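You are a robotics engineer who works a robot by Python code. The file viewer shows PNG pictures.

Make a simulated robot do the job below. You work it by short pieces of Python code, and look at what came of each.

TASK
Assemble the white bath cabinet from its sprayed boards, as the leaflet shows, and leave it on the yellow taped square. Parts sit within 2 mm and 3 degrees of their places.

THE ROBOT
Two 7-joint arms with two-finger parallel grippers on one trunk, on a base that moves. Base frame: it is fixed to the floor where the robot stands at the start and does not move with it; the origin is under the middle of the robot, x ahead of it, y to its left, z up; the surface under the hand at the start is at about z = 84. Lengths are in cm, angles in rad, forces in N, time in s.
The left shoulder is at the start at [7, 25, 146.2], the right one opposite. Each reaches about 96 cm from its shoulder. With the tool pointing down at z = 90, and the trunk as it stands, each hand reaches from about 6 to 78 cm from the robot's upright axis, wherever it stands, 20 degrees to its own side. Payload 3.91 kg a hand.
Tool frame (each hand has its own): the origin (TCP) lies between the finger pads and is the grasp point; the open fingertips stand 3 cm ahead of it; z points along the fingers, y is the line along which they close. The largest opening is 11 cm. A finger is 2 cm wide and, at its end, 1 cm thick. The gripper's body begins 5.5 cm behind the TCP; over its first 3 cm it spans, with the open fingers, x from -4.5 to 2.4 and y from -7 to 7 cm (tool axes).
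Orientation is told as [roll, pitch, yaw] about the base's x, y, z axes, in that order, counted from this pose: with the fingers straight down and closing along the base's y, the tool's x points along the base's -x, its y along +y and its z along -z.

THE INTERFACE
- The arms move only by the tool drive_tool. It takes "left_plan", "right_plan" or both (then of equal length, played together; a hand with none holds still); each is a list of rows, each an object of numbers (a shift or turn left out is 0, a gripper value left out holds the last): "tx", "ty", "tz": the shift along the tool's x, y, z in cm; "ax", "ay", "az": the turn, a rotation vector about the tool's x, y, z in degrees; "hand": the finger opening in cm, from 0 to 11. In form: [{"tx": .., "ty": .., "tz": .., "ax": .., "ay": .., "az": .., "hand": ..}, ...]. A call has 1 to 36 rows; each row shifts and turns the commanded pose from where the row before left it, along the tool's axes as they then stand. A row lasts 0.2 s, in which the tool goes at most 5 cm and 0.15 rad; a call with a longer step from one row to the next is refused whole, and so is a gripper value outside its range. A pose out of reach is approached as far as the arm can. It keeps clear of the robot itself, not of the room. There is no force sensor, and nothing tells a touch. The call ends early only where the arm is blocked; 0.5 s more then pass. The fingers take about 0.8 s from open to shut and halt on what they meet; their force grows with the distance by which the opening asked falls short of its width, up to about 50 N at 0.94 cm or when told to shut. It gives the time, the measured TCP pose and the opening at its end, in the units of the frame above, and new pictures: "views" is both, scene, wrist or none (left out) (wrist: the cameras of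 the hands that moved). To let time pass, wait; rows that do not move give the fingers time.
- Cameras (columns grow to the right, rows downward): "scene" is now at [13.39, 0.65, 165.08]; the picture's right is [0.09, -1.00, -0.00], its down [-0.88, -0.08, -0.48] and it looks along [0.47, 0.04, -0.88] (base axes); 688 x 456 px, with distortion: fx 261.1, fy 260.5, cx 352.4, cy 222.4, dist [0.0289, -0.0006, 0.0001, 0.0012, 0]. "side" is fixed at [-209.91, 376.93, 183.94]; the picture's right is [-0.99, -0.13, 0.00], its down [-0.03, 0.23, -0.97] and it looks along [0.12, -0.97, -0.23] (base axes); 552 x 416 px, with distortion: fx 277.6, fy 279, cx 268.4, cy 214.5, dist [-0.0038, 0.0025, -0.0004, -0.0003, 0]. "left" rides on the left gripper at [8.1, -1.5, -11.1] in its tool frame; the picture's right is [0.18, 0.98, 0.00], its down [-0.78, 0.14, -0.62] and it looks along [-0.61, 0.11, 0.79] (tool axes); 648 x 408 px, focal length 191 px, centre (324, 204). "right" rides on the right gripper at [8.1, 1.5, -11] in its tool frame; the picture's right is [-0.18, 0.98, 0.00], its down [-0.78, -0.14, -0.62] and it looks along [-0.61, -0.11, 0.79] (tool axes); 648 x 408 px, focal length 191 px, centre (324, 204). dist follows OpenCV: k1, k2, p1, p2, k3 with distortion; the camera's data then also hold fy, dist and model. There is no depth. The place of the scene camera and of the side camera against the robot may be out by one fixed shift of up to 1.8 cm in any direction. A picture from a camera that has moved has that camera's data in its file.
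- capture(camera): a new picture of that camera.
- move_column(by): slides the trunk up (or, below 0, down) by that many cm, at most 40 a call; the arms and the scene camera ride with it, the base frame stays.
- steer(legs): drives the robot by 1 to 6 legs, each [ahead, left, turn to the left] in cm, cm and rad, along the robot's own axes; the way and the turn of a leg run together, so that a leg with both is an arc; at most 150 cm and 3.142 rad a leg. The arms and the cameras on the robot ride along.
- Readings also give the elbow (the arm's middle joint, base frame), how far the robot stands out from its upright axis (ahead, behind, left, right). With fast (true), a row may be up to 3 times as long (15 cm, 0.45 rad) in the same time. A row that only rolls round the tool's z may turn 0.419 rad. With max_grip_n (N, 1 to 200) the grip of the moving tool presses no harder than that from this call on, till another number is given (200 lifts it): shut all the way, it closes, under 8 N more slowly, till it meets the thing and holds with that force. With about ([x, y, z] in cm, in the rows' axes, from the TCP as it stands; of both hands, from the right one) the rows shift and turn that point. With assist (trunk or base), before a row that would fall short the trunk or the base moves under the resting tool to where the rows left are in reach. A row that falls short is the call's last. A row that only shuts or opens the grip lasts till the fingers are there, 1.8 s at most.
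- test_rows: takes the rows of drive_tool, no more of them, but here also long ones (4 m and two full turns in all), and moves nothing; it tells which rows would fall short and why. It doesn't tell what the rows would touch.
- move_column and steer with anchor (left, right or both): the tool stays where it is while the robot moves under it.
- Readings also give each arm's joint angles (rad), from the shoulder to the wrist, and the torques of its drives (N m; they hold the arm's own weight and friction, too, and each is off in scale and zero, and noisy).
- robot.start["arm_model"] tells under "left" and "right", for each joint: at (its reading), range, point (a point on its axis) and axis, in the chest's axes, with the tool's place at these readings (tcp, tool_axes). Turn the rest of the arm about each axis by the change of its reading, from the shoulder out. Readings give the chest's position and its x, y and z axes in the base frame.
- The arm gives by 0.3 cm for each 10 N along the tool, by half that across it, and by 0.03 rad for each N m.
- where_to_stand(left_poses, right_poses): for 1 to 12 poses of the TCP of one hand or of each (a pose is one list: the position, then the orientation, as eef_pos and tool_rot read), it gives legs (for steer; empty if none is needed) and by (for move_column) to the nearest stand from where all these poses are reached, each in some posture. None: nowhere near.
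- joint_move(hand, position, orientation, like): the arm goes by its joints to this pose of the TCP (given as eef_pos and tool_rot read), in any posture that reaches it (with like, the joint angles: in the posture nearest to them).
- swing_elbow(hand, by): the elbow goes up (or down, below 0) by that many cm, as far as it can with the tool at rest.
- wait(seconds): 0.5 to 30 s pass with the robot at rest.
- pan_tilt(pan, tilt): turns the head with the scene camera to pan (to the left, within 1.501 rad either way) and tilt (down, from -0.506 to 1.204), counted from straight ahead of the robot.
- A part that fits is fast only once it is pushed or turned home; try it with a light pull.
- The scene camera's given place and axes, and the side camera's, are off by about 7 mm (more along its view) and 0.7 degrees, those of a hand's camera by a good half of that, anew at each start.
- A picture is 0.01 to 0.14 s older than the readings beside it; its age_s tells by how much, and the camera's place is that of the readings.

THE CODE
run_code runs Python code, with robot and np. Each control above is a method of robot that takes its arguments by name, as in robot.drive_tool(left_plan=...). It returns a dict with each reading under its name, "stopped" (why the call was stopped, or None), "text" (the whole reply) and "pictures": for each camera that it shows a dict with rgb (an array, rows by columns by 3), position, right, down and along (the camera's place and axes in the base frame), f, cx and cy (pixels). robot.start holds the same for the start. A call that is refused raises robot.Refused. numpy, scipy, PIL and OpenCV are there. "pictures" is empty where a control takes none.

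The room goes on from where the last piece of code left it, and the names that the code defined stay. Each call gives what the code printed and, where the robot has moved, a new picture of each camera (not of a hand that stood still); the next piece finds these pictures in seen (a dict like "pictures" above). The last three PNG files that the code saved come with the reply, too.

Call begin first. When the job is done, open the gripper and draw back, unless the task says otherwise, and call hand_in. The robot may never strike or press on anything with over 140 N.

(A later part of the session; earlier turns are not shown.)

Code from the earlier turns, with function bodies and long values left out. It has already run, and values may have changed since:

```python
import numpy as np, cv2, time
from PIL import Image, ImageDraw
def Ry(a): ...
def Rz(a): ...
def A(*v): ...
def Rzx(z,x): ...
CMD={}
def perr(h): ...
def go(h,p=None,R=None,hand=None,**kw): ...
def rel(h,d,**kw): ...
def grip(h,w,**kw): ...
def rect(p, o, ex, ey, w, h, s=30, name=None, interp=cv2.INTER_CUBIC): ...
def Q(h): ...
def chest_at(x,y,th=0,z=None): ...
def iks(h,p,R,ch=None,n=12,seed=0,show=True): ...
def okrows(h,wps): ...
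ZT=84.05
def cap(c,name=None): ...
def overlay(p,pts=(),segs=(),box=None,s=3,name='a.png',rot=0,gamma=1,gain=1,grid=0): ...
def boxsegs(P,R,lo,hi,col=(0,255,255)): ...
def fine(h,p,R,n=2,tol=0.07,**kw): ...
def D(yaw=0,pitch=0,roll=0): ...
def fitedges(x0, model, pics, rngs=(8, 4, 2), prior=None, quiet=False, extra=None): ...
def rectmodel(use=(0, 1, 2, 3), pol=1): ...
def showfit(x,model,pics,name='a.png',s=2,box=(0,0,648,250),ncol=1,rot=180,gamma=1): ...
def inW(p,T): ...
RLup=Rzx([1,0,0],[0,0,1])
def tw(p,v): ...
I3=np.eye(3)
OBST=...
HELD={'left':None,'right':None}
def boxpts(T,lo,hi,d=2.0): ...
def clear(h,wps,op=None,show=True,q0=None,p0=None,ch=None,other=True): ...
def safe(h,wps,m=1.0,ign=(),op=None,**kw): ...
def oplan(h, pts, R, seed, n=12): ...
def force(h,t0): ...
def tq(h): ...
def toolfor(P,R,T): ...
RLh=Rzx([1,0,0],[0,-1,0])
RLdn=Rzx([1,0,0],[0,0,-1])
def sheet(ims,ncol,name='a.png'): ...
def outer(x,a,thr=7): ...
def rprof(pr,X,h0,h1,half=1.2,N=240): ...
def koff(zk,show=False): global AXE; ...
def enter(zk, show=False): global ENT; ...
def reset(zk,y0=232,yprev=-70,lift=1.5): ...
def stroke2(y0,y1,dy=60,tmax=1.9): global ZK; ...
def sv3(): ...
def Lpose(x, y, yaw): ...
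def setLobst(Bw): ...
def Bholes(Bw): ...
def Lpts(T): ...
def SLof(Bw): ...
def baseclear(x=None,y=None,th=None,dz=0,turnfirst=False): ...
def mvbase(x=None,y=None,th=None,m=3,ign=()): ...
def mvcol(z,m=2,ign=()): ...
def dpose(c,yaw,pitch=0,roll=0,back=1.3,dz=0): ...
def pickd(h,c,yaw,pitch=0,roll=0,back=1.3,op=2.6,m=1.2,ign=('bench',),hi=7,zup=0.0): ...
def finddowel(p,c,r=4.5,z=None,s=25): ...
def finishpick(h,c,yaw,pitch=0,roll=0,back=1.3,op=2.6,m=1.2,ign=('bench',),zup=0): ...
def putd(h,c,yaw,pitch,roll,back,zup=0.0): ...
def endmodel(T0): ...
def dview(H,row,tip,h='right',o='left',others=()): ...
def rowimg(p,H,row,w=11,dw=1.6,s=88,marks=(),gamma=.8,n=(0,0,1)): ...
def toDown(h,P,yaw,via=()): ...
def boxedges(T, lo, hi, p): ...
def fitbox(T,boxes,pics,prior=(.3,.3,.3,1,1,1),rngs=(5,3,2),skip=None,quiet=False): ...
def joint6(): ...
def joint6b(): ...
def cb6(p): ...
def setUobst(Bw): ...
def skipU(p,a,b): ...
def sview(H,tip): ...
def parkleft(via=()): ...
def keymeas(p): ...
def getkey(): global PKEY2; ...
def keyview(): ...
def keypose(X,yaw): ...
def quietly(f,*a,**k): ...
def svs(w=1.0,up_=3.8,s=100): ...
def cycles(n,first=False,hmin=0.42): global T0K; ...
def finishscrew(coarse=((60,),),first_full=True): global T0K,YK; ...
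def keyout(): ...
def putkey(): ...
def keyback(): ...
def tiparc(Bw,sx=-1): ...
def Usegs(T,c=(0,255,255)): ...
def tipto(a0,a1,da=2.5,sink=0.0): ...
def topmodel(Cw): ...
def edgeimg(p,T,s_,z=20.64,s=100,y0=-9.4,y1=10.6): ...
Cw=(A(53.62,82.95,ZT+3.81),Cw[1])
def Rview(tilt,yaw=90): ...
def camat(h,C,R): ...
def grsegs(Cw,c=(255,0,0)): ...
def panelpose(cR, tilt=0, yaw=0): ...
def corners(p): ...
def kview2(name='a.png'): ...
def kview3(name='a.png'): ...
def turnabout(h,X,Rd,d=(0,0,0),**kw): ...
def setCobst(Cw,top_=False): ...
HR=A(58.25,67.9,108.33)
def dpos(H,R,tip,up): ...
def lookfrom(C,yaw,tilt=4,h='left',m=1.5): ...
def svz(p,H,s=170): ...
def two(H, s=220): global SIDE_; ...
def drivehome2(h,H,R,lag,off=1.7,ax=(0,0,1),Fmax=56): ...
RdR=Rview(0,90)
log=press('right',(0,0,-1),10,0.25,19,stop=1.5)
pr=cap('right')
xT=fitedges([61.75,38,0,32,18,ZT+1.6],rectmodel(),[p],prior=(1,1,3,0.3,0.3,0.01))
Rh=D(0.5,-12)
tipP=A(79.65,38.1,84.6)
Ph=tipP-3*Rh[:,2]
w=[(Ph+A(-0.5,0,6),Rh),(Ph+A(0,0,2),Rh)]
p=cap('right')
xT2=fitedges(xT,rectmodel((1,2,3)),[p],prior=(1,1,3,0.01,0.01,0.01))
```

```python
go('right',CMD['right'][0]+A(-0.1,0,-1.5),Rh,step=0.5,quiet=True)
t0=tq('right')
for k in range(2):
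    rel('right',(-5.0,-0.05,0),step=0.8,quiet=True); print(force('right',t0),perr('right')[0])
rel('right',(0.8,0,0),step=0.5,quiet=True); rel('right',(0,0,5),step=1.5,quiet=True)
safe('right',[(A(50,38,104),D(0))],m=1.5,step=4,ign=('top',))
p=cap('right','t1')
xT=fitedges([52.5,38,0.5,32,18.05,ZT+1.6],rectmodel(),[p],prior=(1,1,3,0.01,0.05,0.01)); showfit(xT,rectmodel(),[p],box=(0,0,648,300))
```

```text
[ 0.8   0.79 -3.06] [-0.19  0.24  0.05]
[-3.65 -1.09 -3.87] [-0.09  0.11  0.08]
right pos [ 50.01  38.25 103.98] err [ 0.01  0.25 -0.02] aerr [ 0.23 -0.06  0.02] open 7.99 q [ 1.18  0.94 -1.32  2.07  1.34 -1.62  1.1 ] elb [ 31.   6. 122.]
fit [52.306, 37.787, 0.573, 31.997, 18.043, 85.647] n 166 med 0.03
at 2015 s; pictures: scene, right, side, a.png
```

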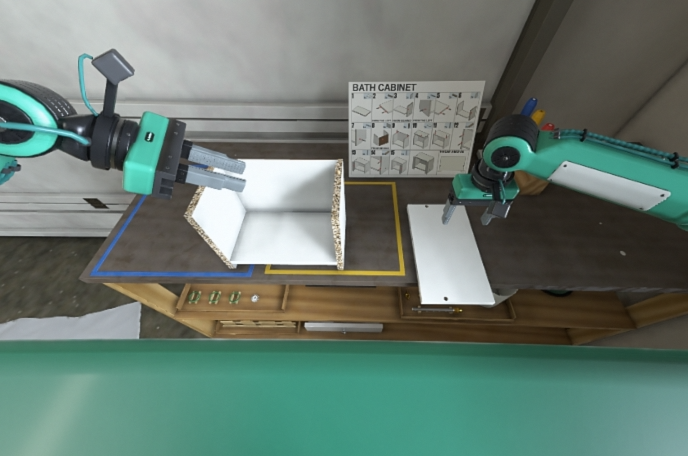

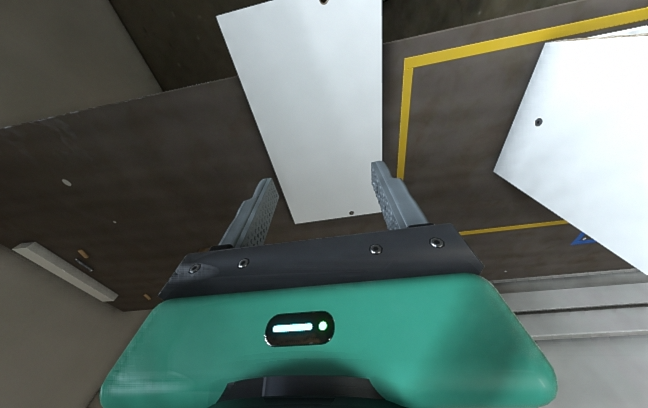

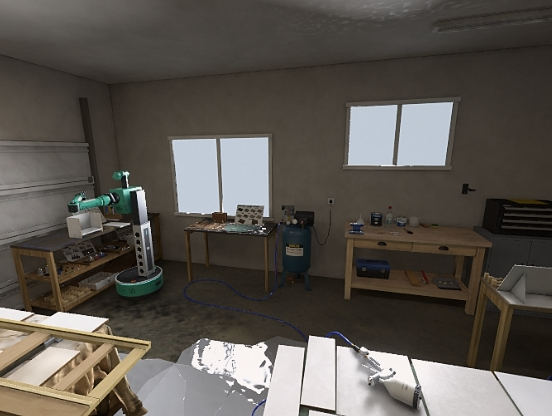

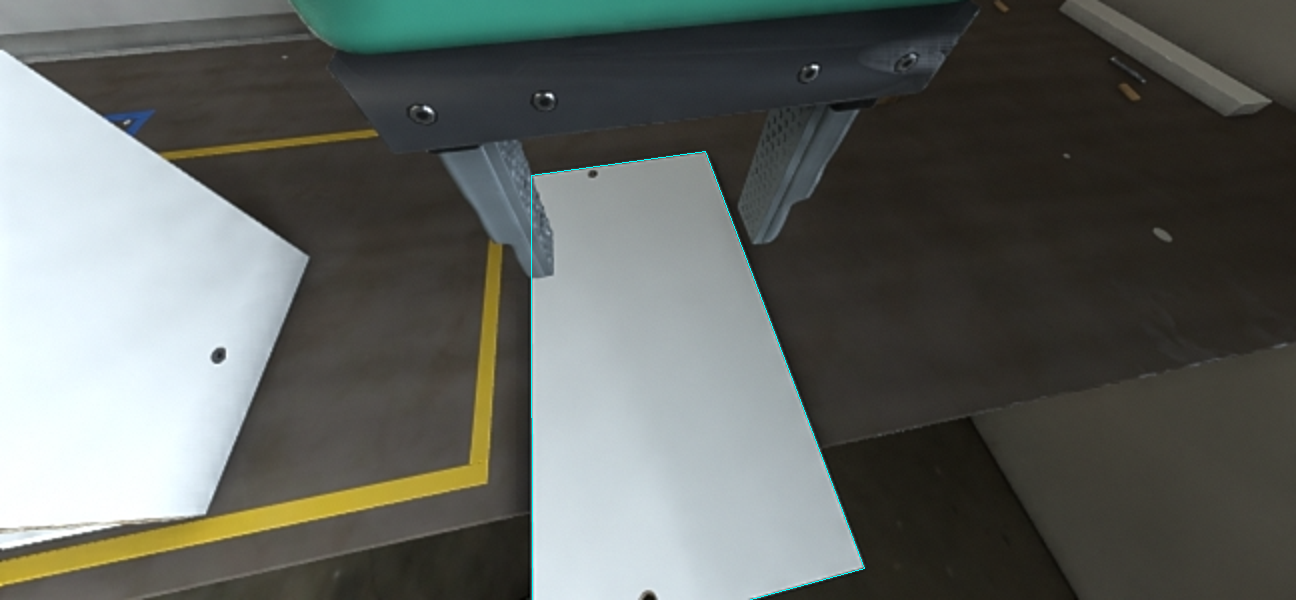

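```python
TLO=A(-16,-9,-0.8); THI=A(16,9,0.8)
Tw=(A(xT[0],xT[1],ZT+0.8),Rz(180+xT[2])); OBST['top']=(Tw[0],Tw[1],TLO,THI)
mvbase(-16,62,0)
RPX=Rzx(-Tw[1][:,0],-Tw[1][:,1]); print(RPX)
PGt=Tw[0]+Tw[1]@A(14.3,0,0); print(PGt)
iks('right',PGt,RPX,n=10)
w=oplan('right',[A(30,38,98),PGt+A(-9,0,3)],RPX,A(-0.28,0.18,0,1.89,2.36,0.05,-0.61),n=12); clear('right',w); print(okrows('right',w+[(PGt,RPX)]))
```

```text
baseW [-15.25  61.73   0.19]
[[-0.01  0.    1.  ]
 [ 1.    0.    0.01]
 [ 0.    1.   -0.  ]]
[38.01 37.64 84.85]
[-0.27  0.04 -0.05  1.7   0.33  0.15  1.27] marg 0.44 elb [-17.31  35.56  92.  ]
[-0.26  0.16 -0.17  1.7  -2.15 -0.23 -2.44] marg 0.56 elb [-16.69  30.88  92.32]
[-0.12  0.5  -0.57  1.7   1.57  0.61  0.43] marg 0.81 elb [-11.05  18.62  95.57]
[ 0.48  0.8  -1.49  1.7  -1.17 -1.2  -2.56] marg 0.44 elb [  5.1    9.74 105.12]
[-0.24  0.25 -0.26  1.7   1.23  0.32  0.54] marg 0.65 elb [-15.81  27.56  92.82]
[-0.26  0.11 -0.12  1.7   0.79  0.19  0.87] marg 0.51 elb [-17.03  32.8   92.14]
clear {'top': 2.8} ikerr 0.00 marg 0.03 q [-0.51 -0.05  0.03  1.93  2.76 -0.16 -1.22]
(True, 'every row is in reach')
at 2017 s; pictures: scene, right, left, side
```

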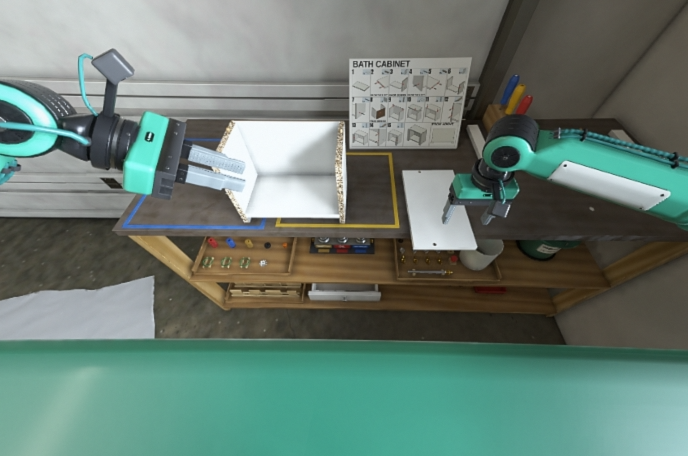

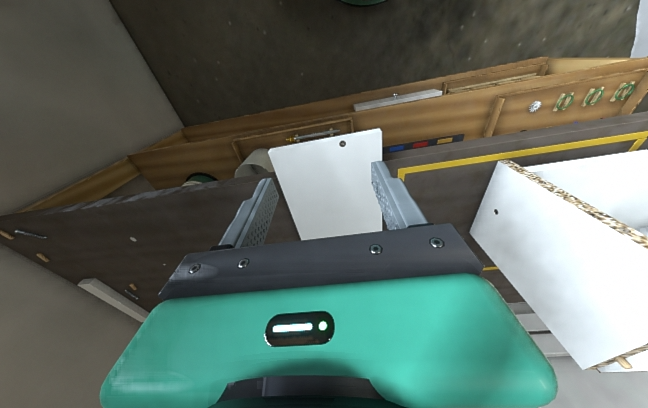

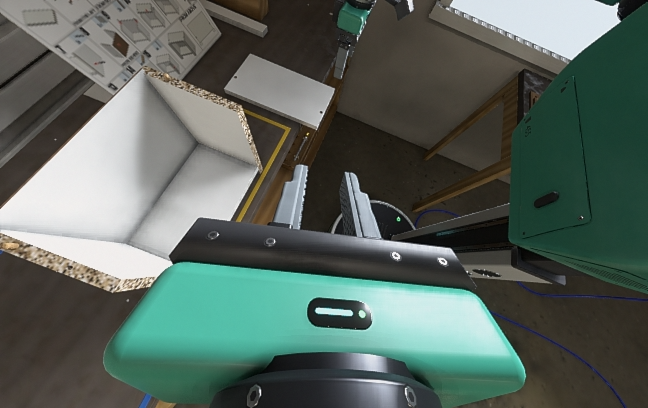

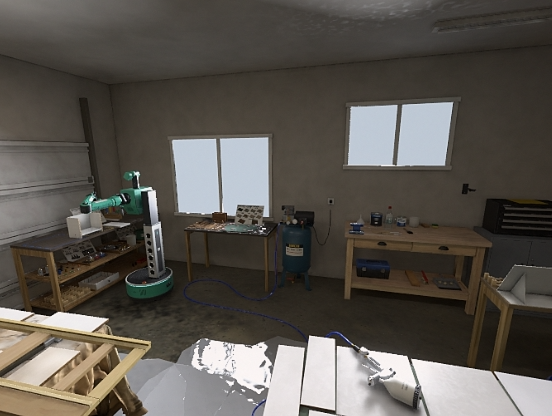

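```python
safe('right',w,m=2,step=3,astep=8)
go('right',PGt+A(-6,0,0),RPX,hand=4.2,step=1.5); fine('right',PGt+A(-5.5,0,0),RPX,step=1)
p=cap('right'); sg=boxsegs(*Tw,TLO,THI)
overlay(p,segs=sg,box=(160,0,480,260),s=4,name='a.png')
```

```text
right pos [28.98 37.81 87.77] err [-0.02  0.17 -0.08] aerr [-0.23  0.1   0.18] open 7.99 q [-0.51 -0.13  0.09  1.94  2.29 -0.21 -0.81] elb [-26.  42.  95.]
right pos [32.01 37.76 84.83] err [ 0.    0.12 -0.02] aerr [-0.34  0.1   0.18] open 4.15 q [-0.41 -0.16  0.13  1.81  2.3  -0.26 -0.84] elb [-22.  43.  94.]
right fine [32.64 37.64 84.86] e [ 0.13 -0.01  0.01] [ 0.14 -0.21  0.18]
at 2027 s; pictures: scene, right, side, a.png
```

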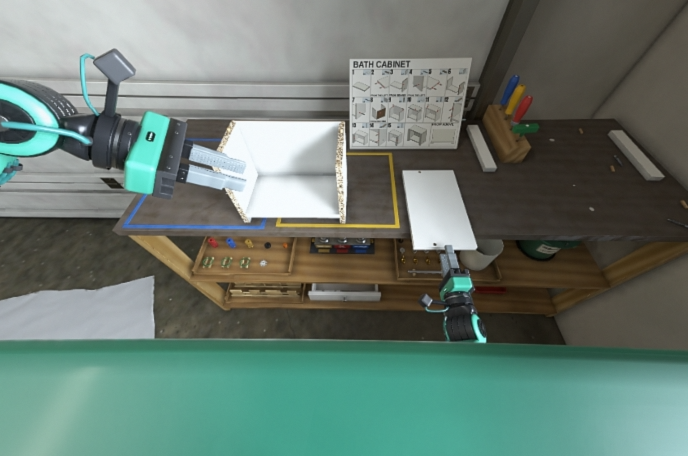

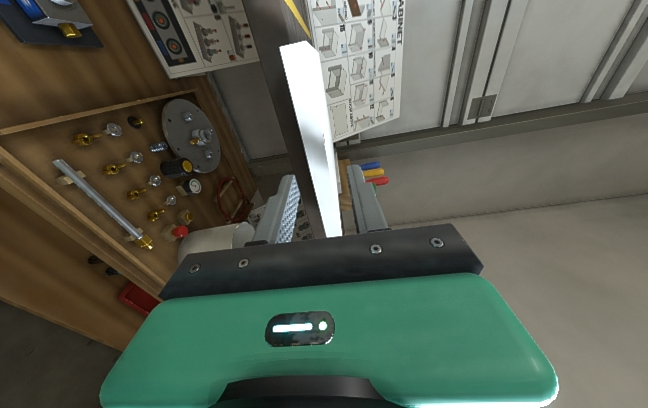

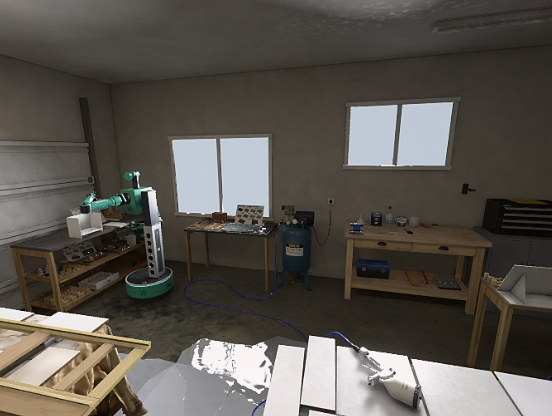

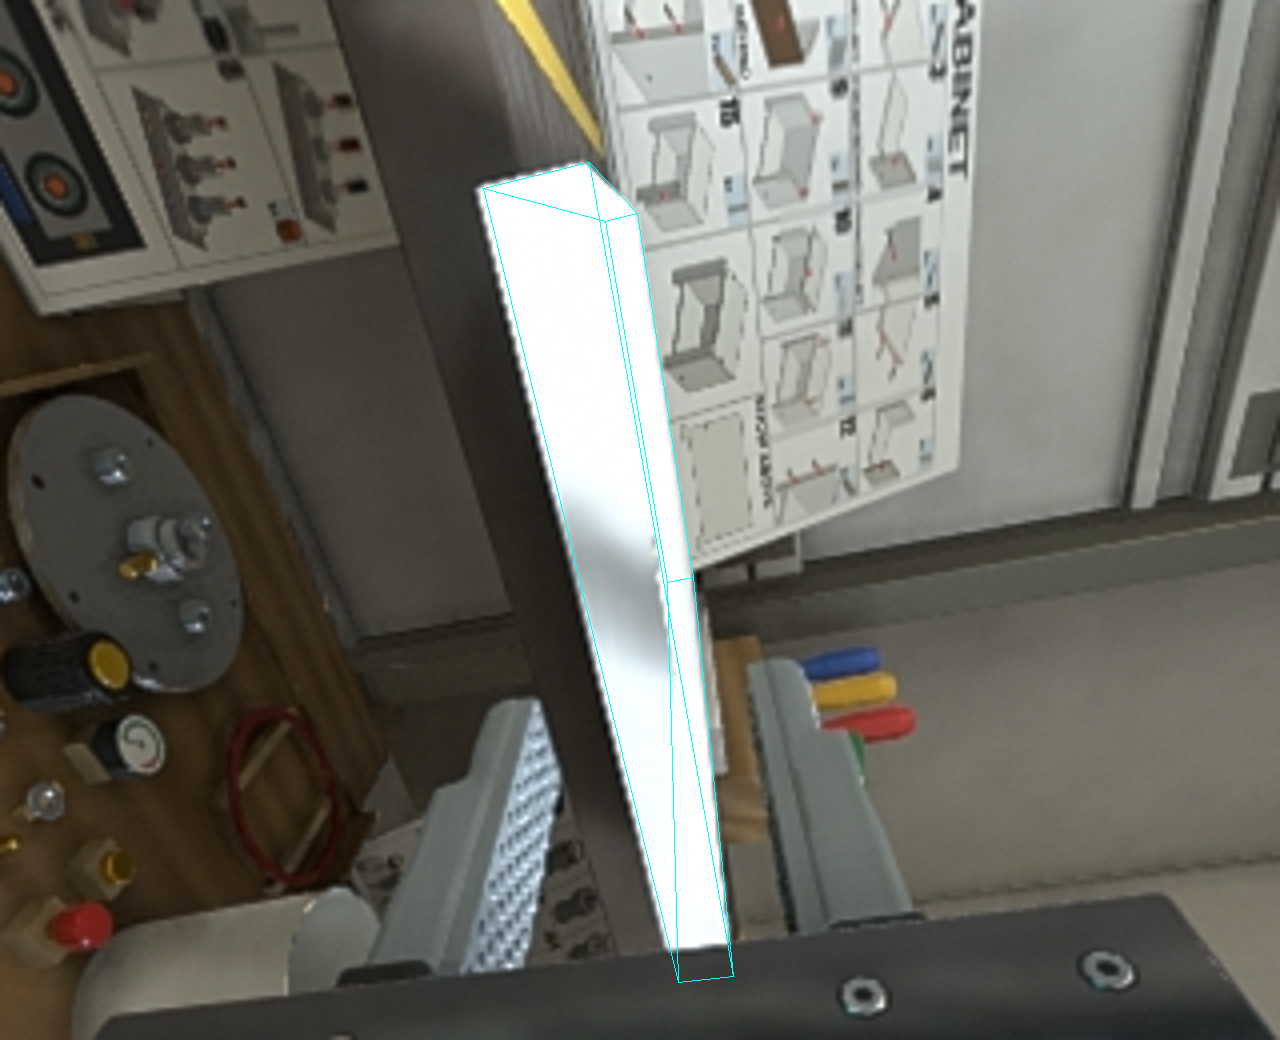

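```python
fine('right',PGt+A(0,0,-0.03),RPX,step=1.2)
grip('right',2.2); grip('right',0)
p=cap('right'); P_,R_=p['tcp']; TTr=(R_.T@(Tw[0]-P_),R_.T@Tw[1]); print(TTr)
del OBST['top']; HELD['right']=boxpts(TTr,TLO,THI)
go('right',CMD['right'][0]+A(0,0,3),Ry(-1.0)@CMD['right'][1],step=0.5,astep=0.5)
rel('right',(0,0,7),step=1.5)
p=cap('right'); sg=boxsegs(*inW(p,TTr),TLO,THI); print(inW(p,TTr))
overlay(p,segs=sg,box=(160,0,480,260),s=4,name='a.png')
```

```text
right fine [38.04 37.69 84.84] e [0.03 0.04 0.02] [ 0.08 -0.08  0.16]
right opening 2.21
right opening 1.57
(array([ 0.01,  0.08, 14.27]), array([[ 0., -1., -0.],
       [-0., -0.,  1.],
       [-1., -0., -0.]]))
right pos [38.11 37.7  87.9 ] err [0.11 0.05 0.08] aerr [-0.22  0.36  0.07] open 1.57 q [-0.29 -0.07  0.05  1.8   2.31 -0.11 -0.8 ] elb [-18.  40.  92.]
right pos [38.15 37.73 95.01] err [0.14 0.09 0.19] aerr [-0.16 -0.05  0.3 ] open 1.57 q [-0.28  0.11 -0.09  1.98  2.35  0.15 -0.71] elb [-18.  33.  92.]
(array([52.4 , 37.89, 95.27]), array([[-1.  ,  0.01, -0.02],
       [-0.01, -1.  ,  0.  ],
       [-0.02,  0.  ,  1.  ]]))
at 2036 s; pictures: scene, right, side, a.png
```

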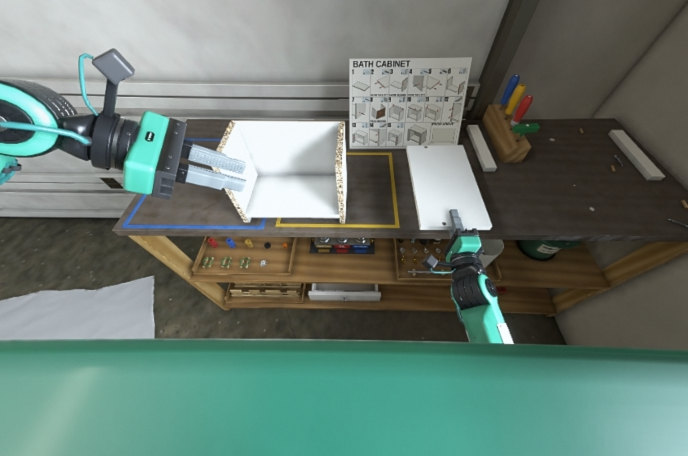

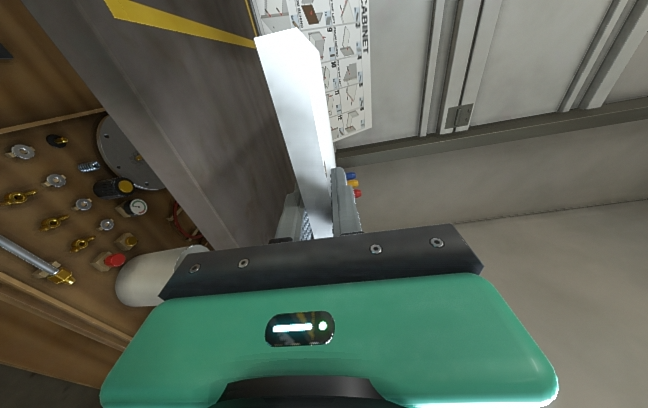

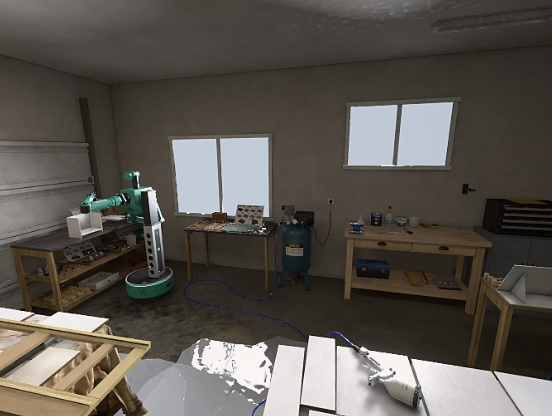

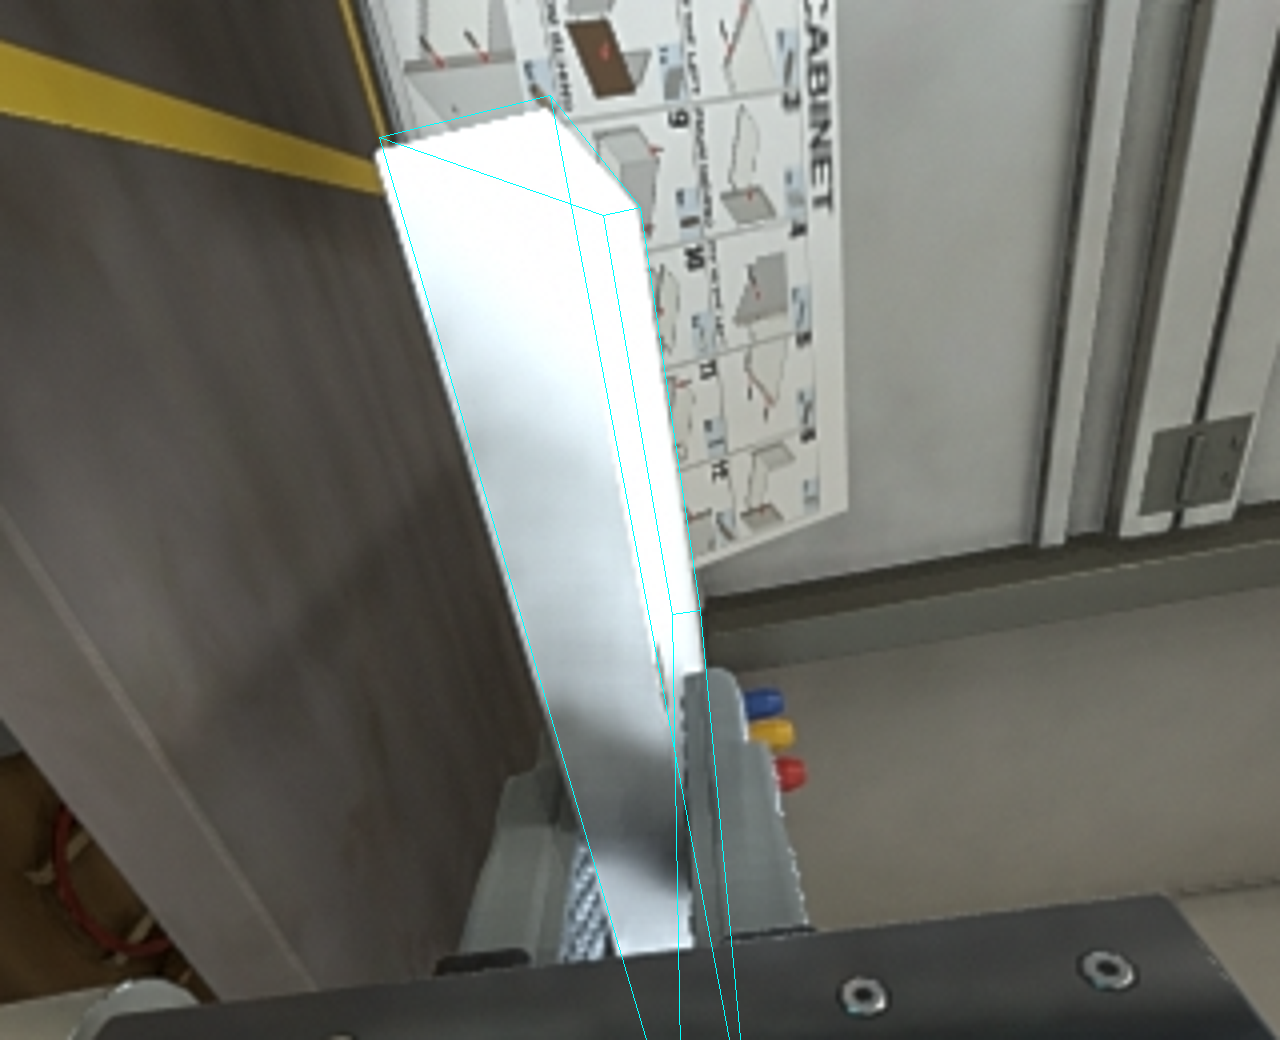

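```python
TTr=(A(0.01-0.08,0.0,14.27),TTr[1])
RLl=Rzx(A(1,0,0),A(0,1,0))
Tho=(A(51,52,117),Cw[1])
Pr_,Rr_=toolfor(*Tho,TTr); print(Pr_,Rr_)
iks('right',Pr_,Rr_,n=8)
for R_,nm in((RLl,'camleft'),(RLh,'camright')):
    print(nm,'handover'); iks('left',A(43.5,52,117),R_,n=10)
    print(nm,'place'); iks('left',A(46.8,83,109.2),R_,ch=chest_at(-10,70,0,131),n=10)
print(Q('left'))
```

```text
[ 51.    37.73 117.03] [[-1. -0. -0.]
 [-0.  0.  1.]
 [-0.  1. -0.]]
[ 0.71  0.48 -0.18  1.28  2.08 -1.56  0.37] marg 0.45 elb [ 15.93  18.94 105.35]
[ 0.7   0.46 -0.14  1.28 -1.1   1.58 -2.76] marg 0.24 elb [ 16.09  19.83 104.89]
[ 1.72  0.82 -2.24  1.28 -2.68 -1.26 -0.52] marg 0.18 elb [ 19.67   9.06 134.17]
[ 1.57  0.88 -1.96  1.28  0.26  1.22  2.74] marg 0.26 elb [ 18.34   7.63 130.43]
camleft handover
[ 0.64 -0.04 -1.08  1.82 -0.82 -1.37 -0.54] marg 0.36 elb [15.87 83.66 99.78]
[ 0.39 -0.22 -0.84  1.82  2.16  1.11  2.38] marg 0.18 elb [ 6.98 76.8  95.79]
camleft place
[ 0.29  0.48 -0.81  2.17 -0.76 -1.07 -0.44] marg 0.35 elb [  8.74 112.3   96.91]
[ 0.02  0.13 -0.46  2.17  2.45  0.75  2.26] marg 0.35 elb [-0.27 99.27 91.33]
camright handover
[ 1.97 -0.24 -2.32  1.82 -2.69  1.69  0.88] marg 0.16 elb [ 27.11  76.23 144.9 ]
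[ 0.5  -0.14 -0.94  1.82  2.23  1.23 -0.66] marg 0.27 elb [11.03 80.14 97.04]
[ 0.44 -0.18 -0.89  1.82 -0.95 -1.17  2.43] marg 0.22 elb [ 8.91 78.46 96.26]
[ 1.81 -0.12 -2.17  1.82  0.27 -1.77 -2.47] marg 0.24 elb [ 29.8   80.98 139.48]
camright place
[-0.04 -0.01 -0.36  2.17 -0.61 -0.65  2.06] marg 0.35 elb [-2.59 93.91 91.03]
[ 0.22  0.42 -0.73  2.17  2.38  1.   -0.52] marg 0.35 elb [  6.66 110.    95.21]
[ 1.39  0.62 -2.07  2.17 -0.44 -1.68 -2.74] marg 0.26 elb [ 29.87 116.79 124.29]
[ 1.1   1.43 -0.93  2.38 -1.08  0.85 -0.5 ]
at 2036 s; pictures: none, as the robot has not moved
```

```python
safe('right',[(A(40,35,116),CMD['right'][1])],m=2,step=2.5,quiet=True)
w=oplan('right',[A(44,33,117),Pr_],Rr_,A(0.71,0.48,-0.18,1.28,2.08,-1.56,0.37),n=12)
wl=oplan('left',[A(30,80,122),A(30,56,108)],RLl,A(0.5,0.1,-1.0,2.1,-0.8,-1.3,-0.5),n=14)
clear('right',w); clear('left',wl); print(okrows('left',wl),okrows('right',w))
```

```text
clear {} ikerr 0.00 marg 0.10 q [ 0.87  0.76 -0.72  1.3   2.54 -1.3   0.15]
clear {} ikerr 0.00 marg 0.03 q [-0.37 -0.37 -0.73  2.06 -1.44 -0.55 -0.77]
(False, "left hand would fall short: row 14 (row 14: the arm would meet the robot's body; short by 1.7 cm and 0.14 rad; another posture of the arm reaches the last pose; with assist the robot looks for a place from which the rows are in reach)") (True, 'every row is in reach')
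at 2038 s; pictures: scene, right, side
```

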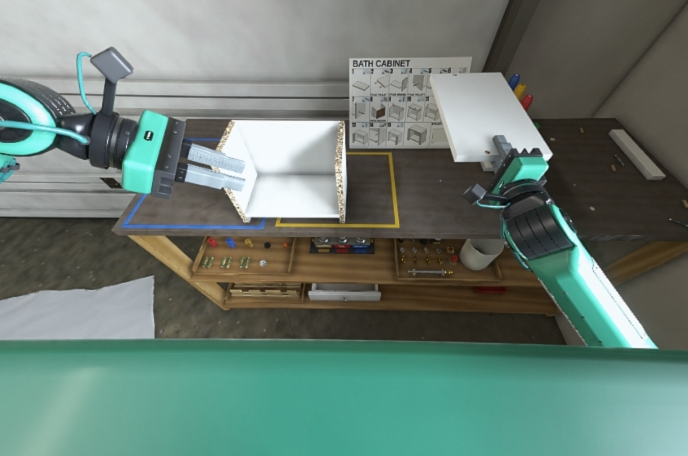

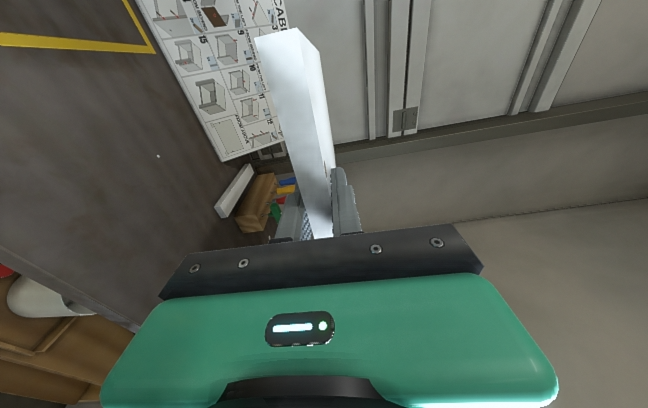

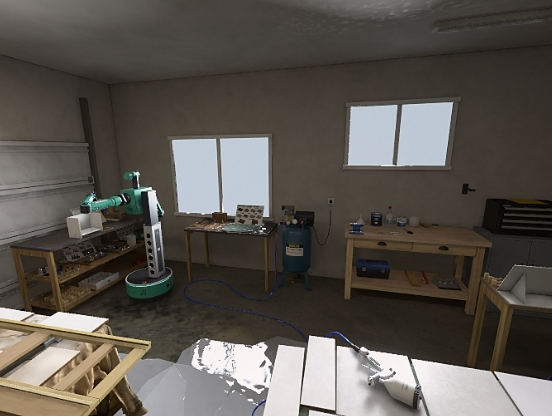

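```python
safe('right',w,m=2,step=2.5,astep=5,quiet=True)
Tho=(A(55,67,119),Cw[1]); Pr_,Rr_=toolfor(*Tho,TTr)
wl=oplan('left',[A(36,86,122),A(38,74,111)],RLl,A(0.5,0.3,-1.0,2.1,-0.8,-1.3,-0.5),n=14)
clear('left',wl); print(okrows('left',wl))
safe('left',wl,m=2,step=3,astep=8)
clear('right',[(Pr_,Rr_)]); safe('right',[(Pr_,Rr_)],m=2,step=2)
pl=cap('left','tu0'); pr=cap('right'); Tn=inW(pr,TTr); print(Tn)
overlay(pl,segs=boxsegs(*Tn,TLO,THI),box=(160,0,560,260),s=4,name='a.png')
```

```text
clear {} ikerr 0.00 marg 0.03 q [-0.19 -0.36 -0.23  2.26 -0.31 -0.53 -1.7 ]
(True, 'every row is in reach')
left pos [ 38.01  73.96 111.22] err [ 0.01 -0.04  0.22] aerr [ 0.06  0.16 -0.5 ] open 2.95 q [-0.07  0.03 -0.44  2.28 -0.66 -0.75 -1.05] elb [-10.  87.  91.]
clear {'held-arm': 4.0} ikerr 0.00 marg 0.50 q [ 0.92  0.45 -0.65  1.26  2.25 -1.18  0.31]
right pos [ 55.03  52.53 119.1 ] err [ 0.03 -0.2   0.07] aerr [0.36 0.23 0.09] open 1.57 q [ 0.9   0.45 -0.62  1.28  2.23 -1.19  0.33] elb [ 22.  21. 110.]
(array([ 55.06,  66.79, 119.04]), array([[ 0.  ,  1.  ,  0.  ],
       [-1.  ,  0.  , -0.01],
       [-0.01, -0.  ,  1.  ]]))
at 2055 s; pictures: scene, right, left, side, a.png
```

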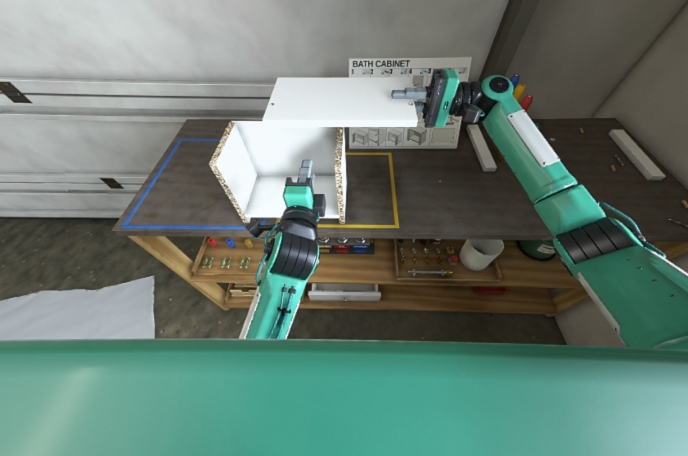

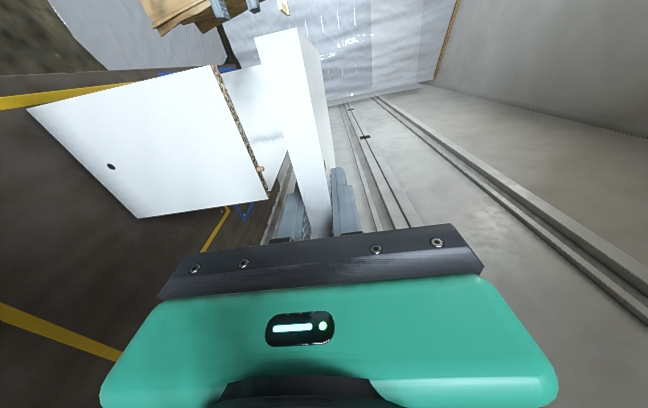

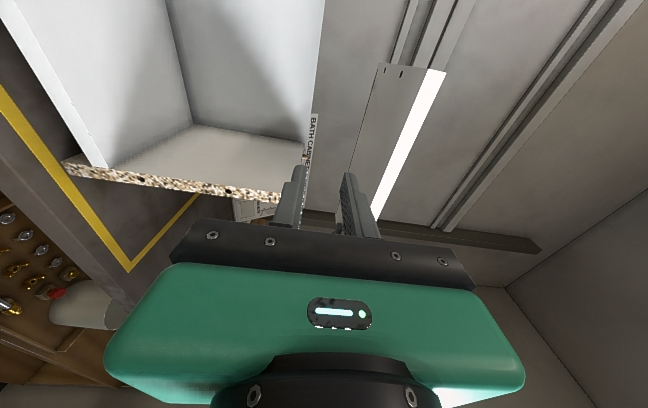

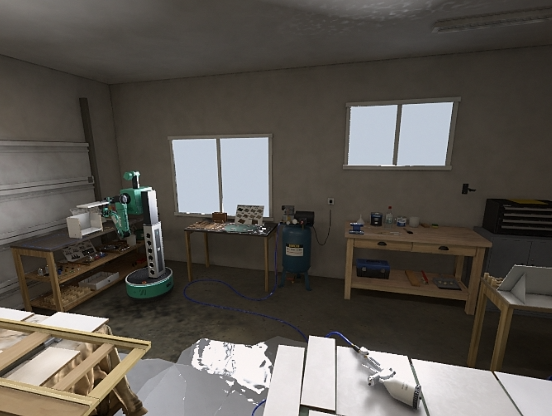

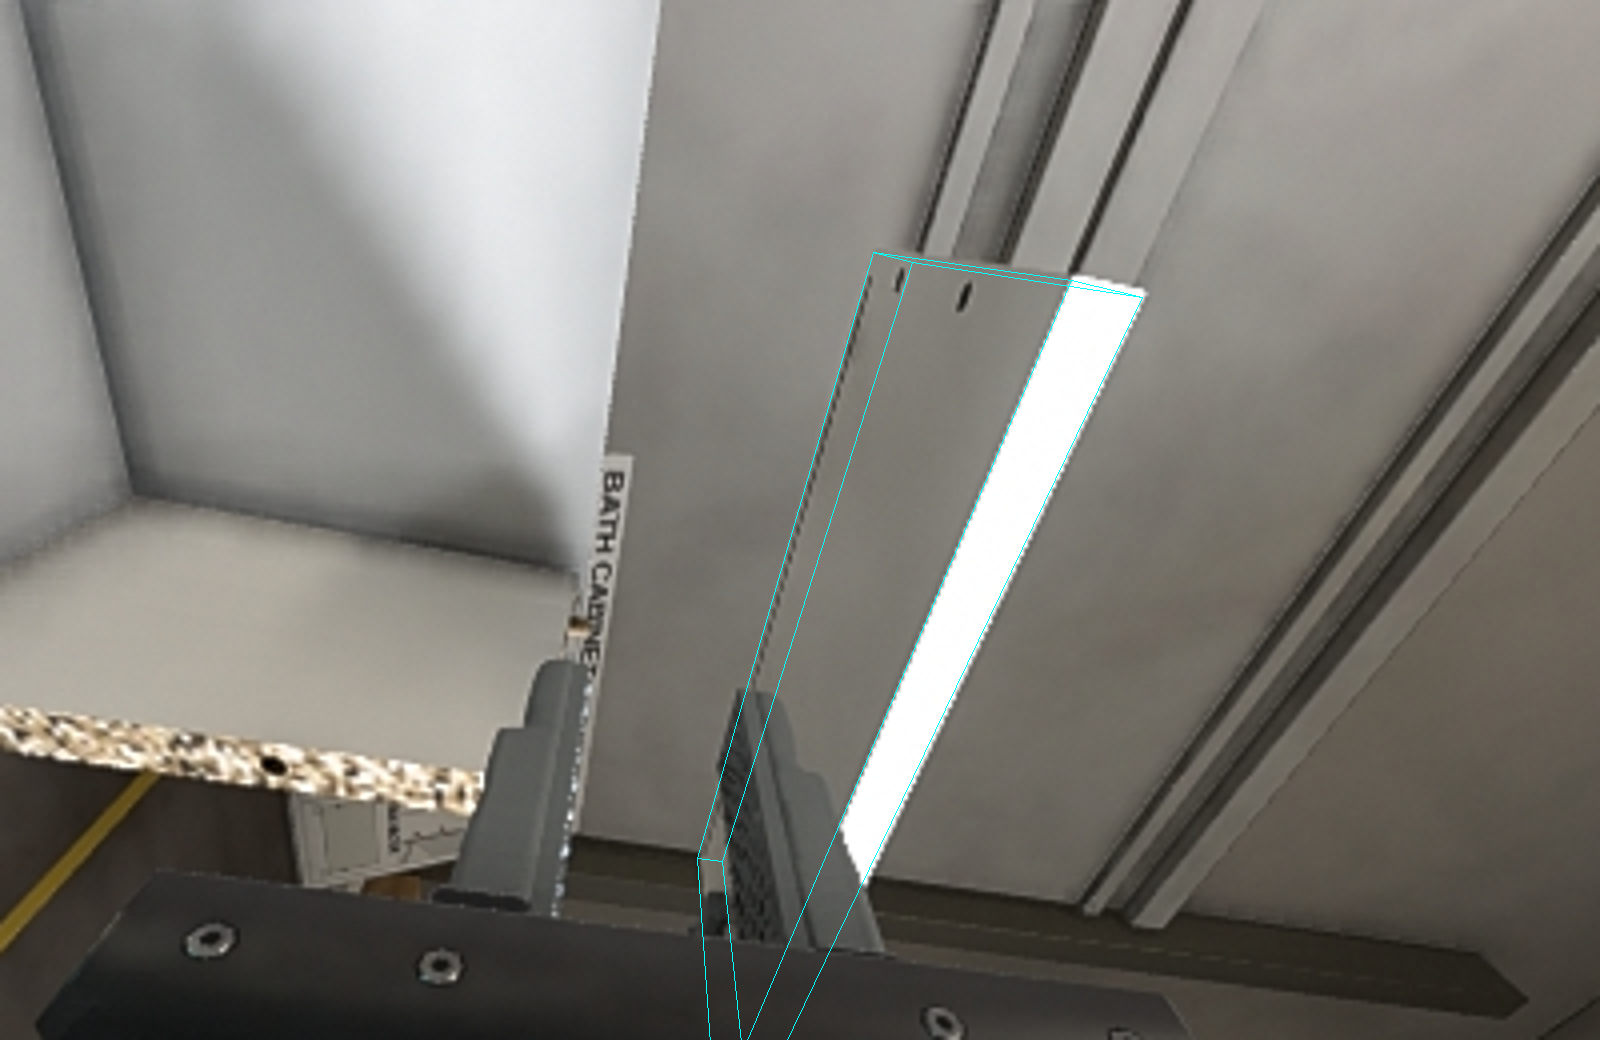

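```python
Tn2=(Tn[0]+A(0,0.06,0),Tn[1])
a=rect(pl,Tn2[0]+Tn2[1]@A(-17,10,-0.8),Tn2[1][:,0],-Tn2[1][:,1],8,20,40); Image.fromarray(np.asarray(a).astype(np.uint8)).save('b.png')
Rg=Rzx(Tn[1][:,1],-Tn[1][:,0]); PG=Tn[0]+Tn[1]@A(0,-9+1.9,0); print(PG,Rg)
w=[(A(38,70,116),Rg),(PG-6.5*Rg[:,2],Rg)]; clear('left',w); safe('left',w,m=1.2,step=2.5,hand=None) if False else safe('left',w,m=1.2,step=2.5)
grip('left',4.2)
fine('left',PG-6*Rg[:,2],Rg,step=1)
pl=cap('left'); pr=cap('right'); Tn=inW(pr,TTr)
overlay(pl,segs=boxsegs(*Tn,TLO,THI),box=(160,0,480,260),s=4,name='a.png')
```

```text
[ 47.96  66.79 119.07] [[-0.    0.    1.  ]
 [ 1.   -0.01  0.  ]
 [ 0.01  1.   -0.  ]]
clear {'SR': 5.5, 'oheld': 1.8} ikerr 0.00 marg 0.23 q [ 0.17 -0.17 -0.54  2.19 -0.71 -0.95 -1.18]
left pos [ 41.75  66.92 119.34] err [0.29 0.13 0.24] aerr [-0.32 -0.07  0.04] open 2.95 q [ 0.18 -0.15 -0.55  2.2  -0.7  -0.98 -1.16] elb [ 0. 80. 93.]
left opening 4.16
left fine [ 41.98  66.76 119.09] e [ 0.02 -0.02 -0.  ] [-0.22 -0.03  0.1 ]
at 2059 s; pictures: scene, left, side, b.png, a.png
```

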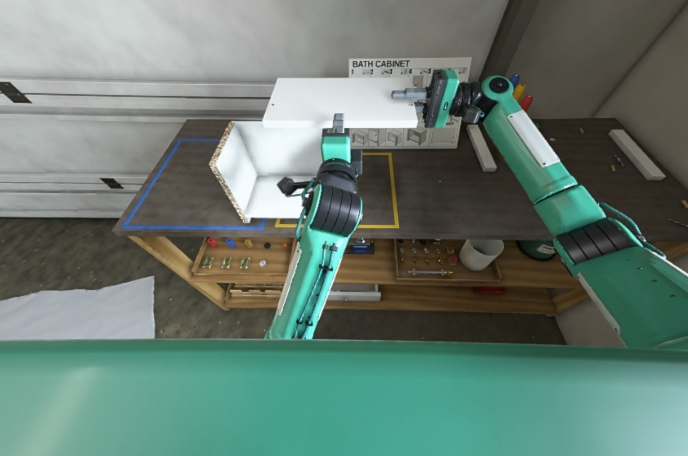

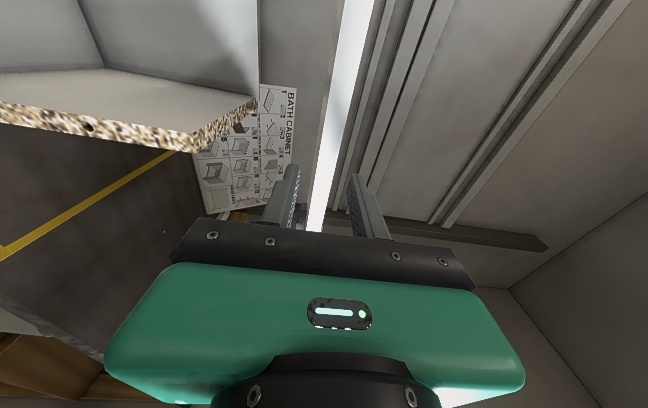

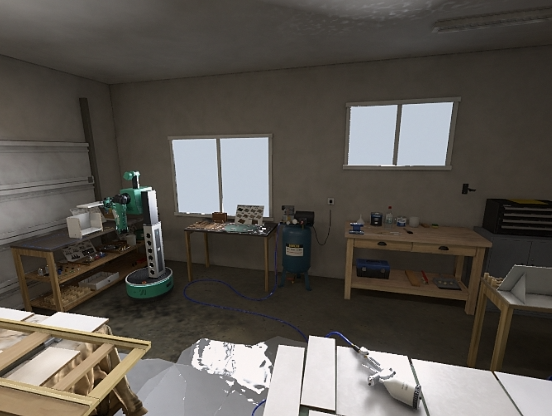

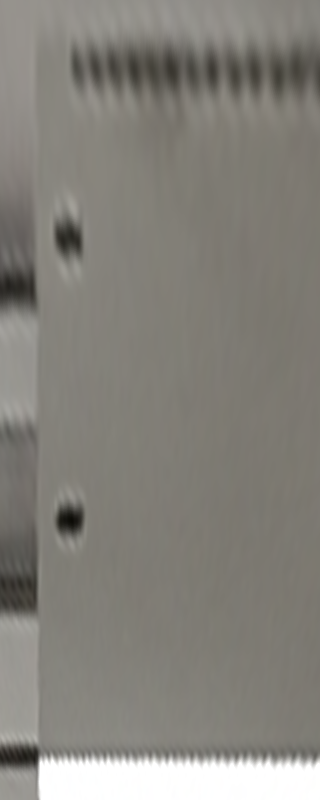

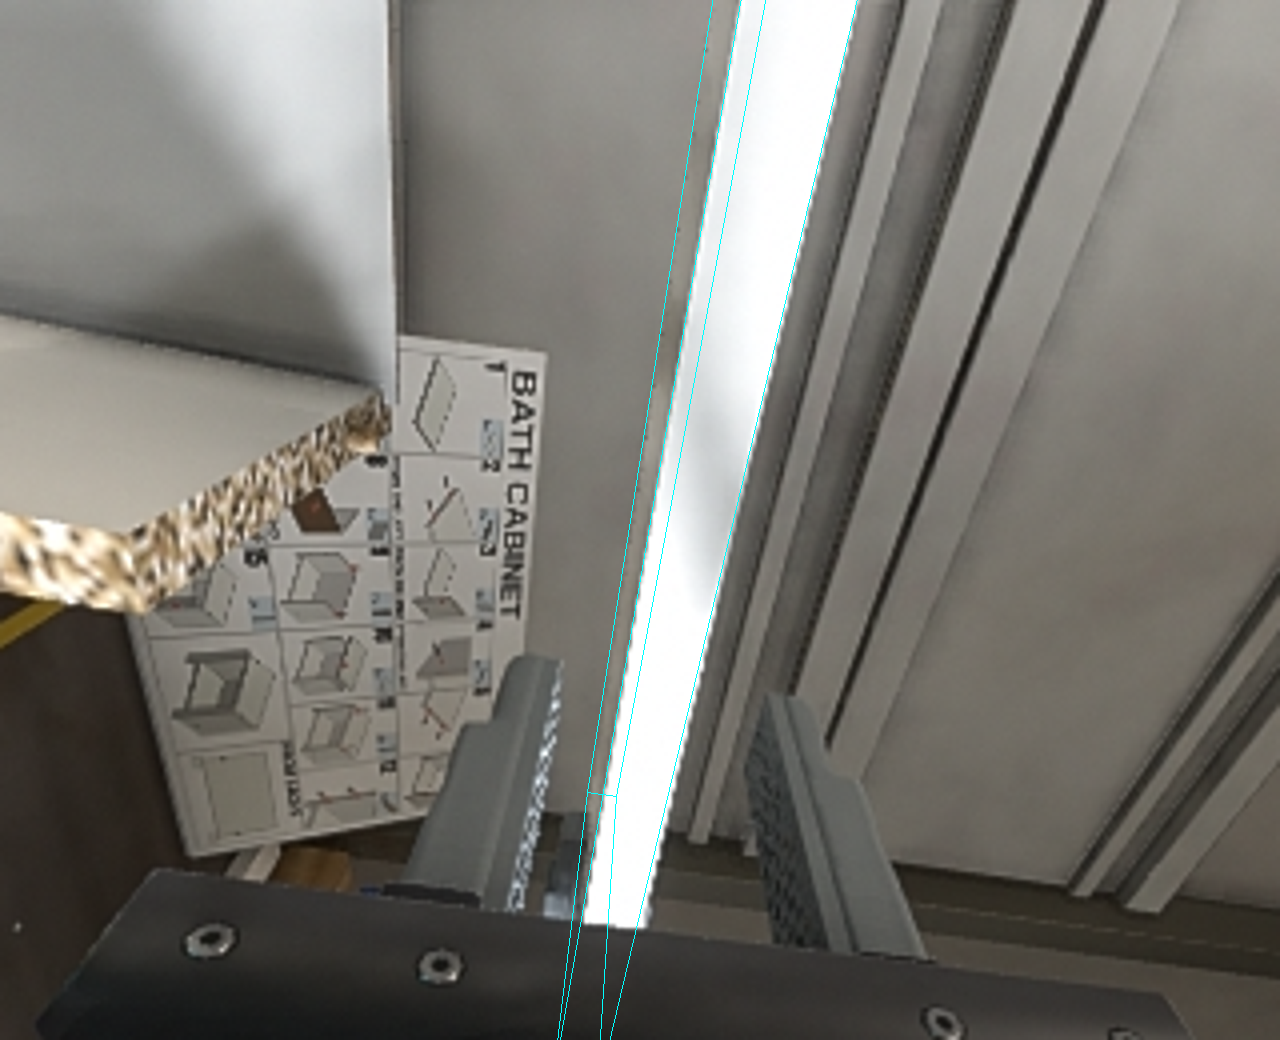

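```python
fine('left',PG,Rg,step=1.2)
grip('left',2.2); grip('left',0)
pl=cap('left'); pr=cap('right'); Tn=inW(pr,TTr)
Pl,Rl=pl['tcp']; TTl=(Rl.T@(Tn[0]-Pl),Rl.T@Tn[1]); print(TTl)
grip('right',4.5); HELD['right']=None; HELD['left']=boxpts(TTl,TLO,THI)
rel('right',(0,-9,0),step=1.5)
pl=cap('left'); pr=cap('right'); Tn=inW(pl,TTl); sg=boxsegs(*Tn,TLO,THI); print(Tn)
sheet([overlay(pl,segs=sg,box=(200,0,460,260),s=3,name=None),overlay(pr,segs=sg,box=(200,0,460,260),s=3,name=None)],2,'a.png')
```

```text
left fine [ 48.03  66.87 119.01] e [ 0.07  0.08 -0.06] [ 0.03 -0.09 -0.12]
left opening 2.16
left opening 1.58
(array([-0.03, -0.06,  6.94]), array([[-1.,  0., -0.],
       [-0., -0.,  1.],
       [ 0.,  1.,  0.]]))
right opening 4.48
right pos [ 54.92  43.59 119.15] err [-0.07 -0.14  0.12] aerr [0.42 0.41 0.15] open 4.48 q [ 0.89  0.56 -0.56  1.23  2.31 -1.33  0.29] elb [ 20.  17. 111.]
(array([ 55.01,  66.88, 118.66]), array([[ 0.  ,  1.  ,  0.02],
       [-1.  ,  0.  , -0.01],
       [-0.01, -0.02,  1.  ]]))
at 2066 s; pictures: scene, right, left, side, a.png
```

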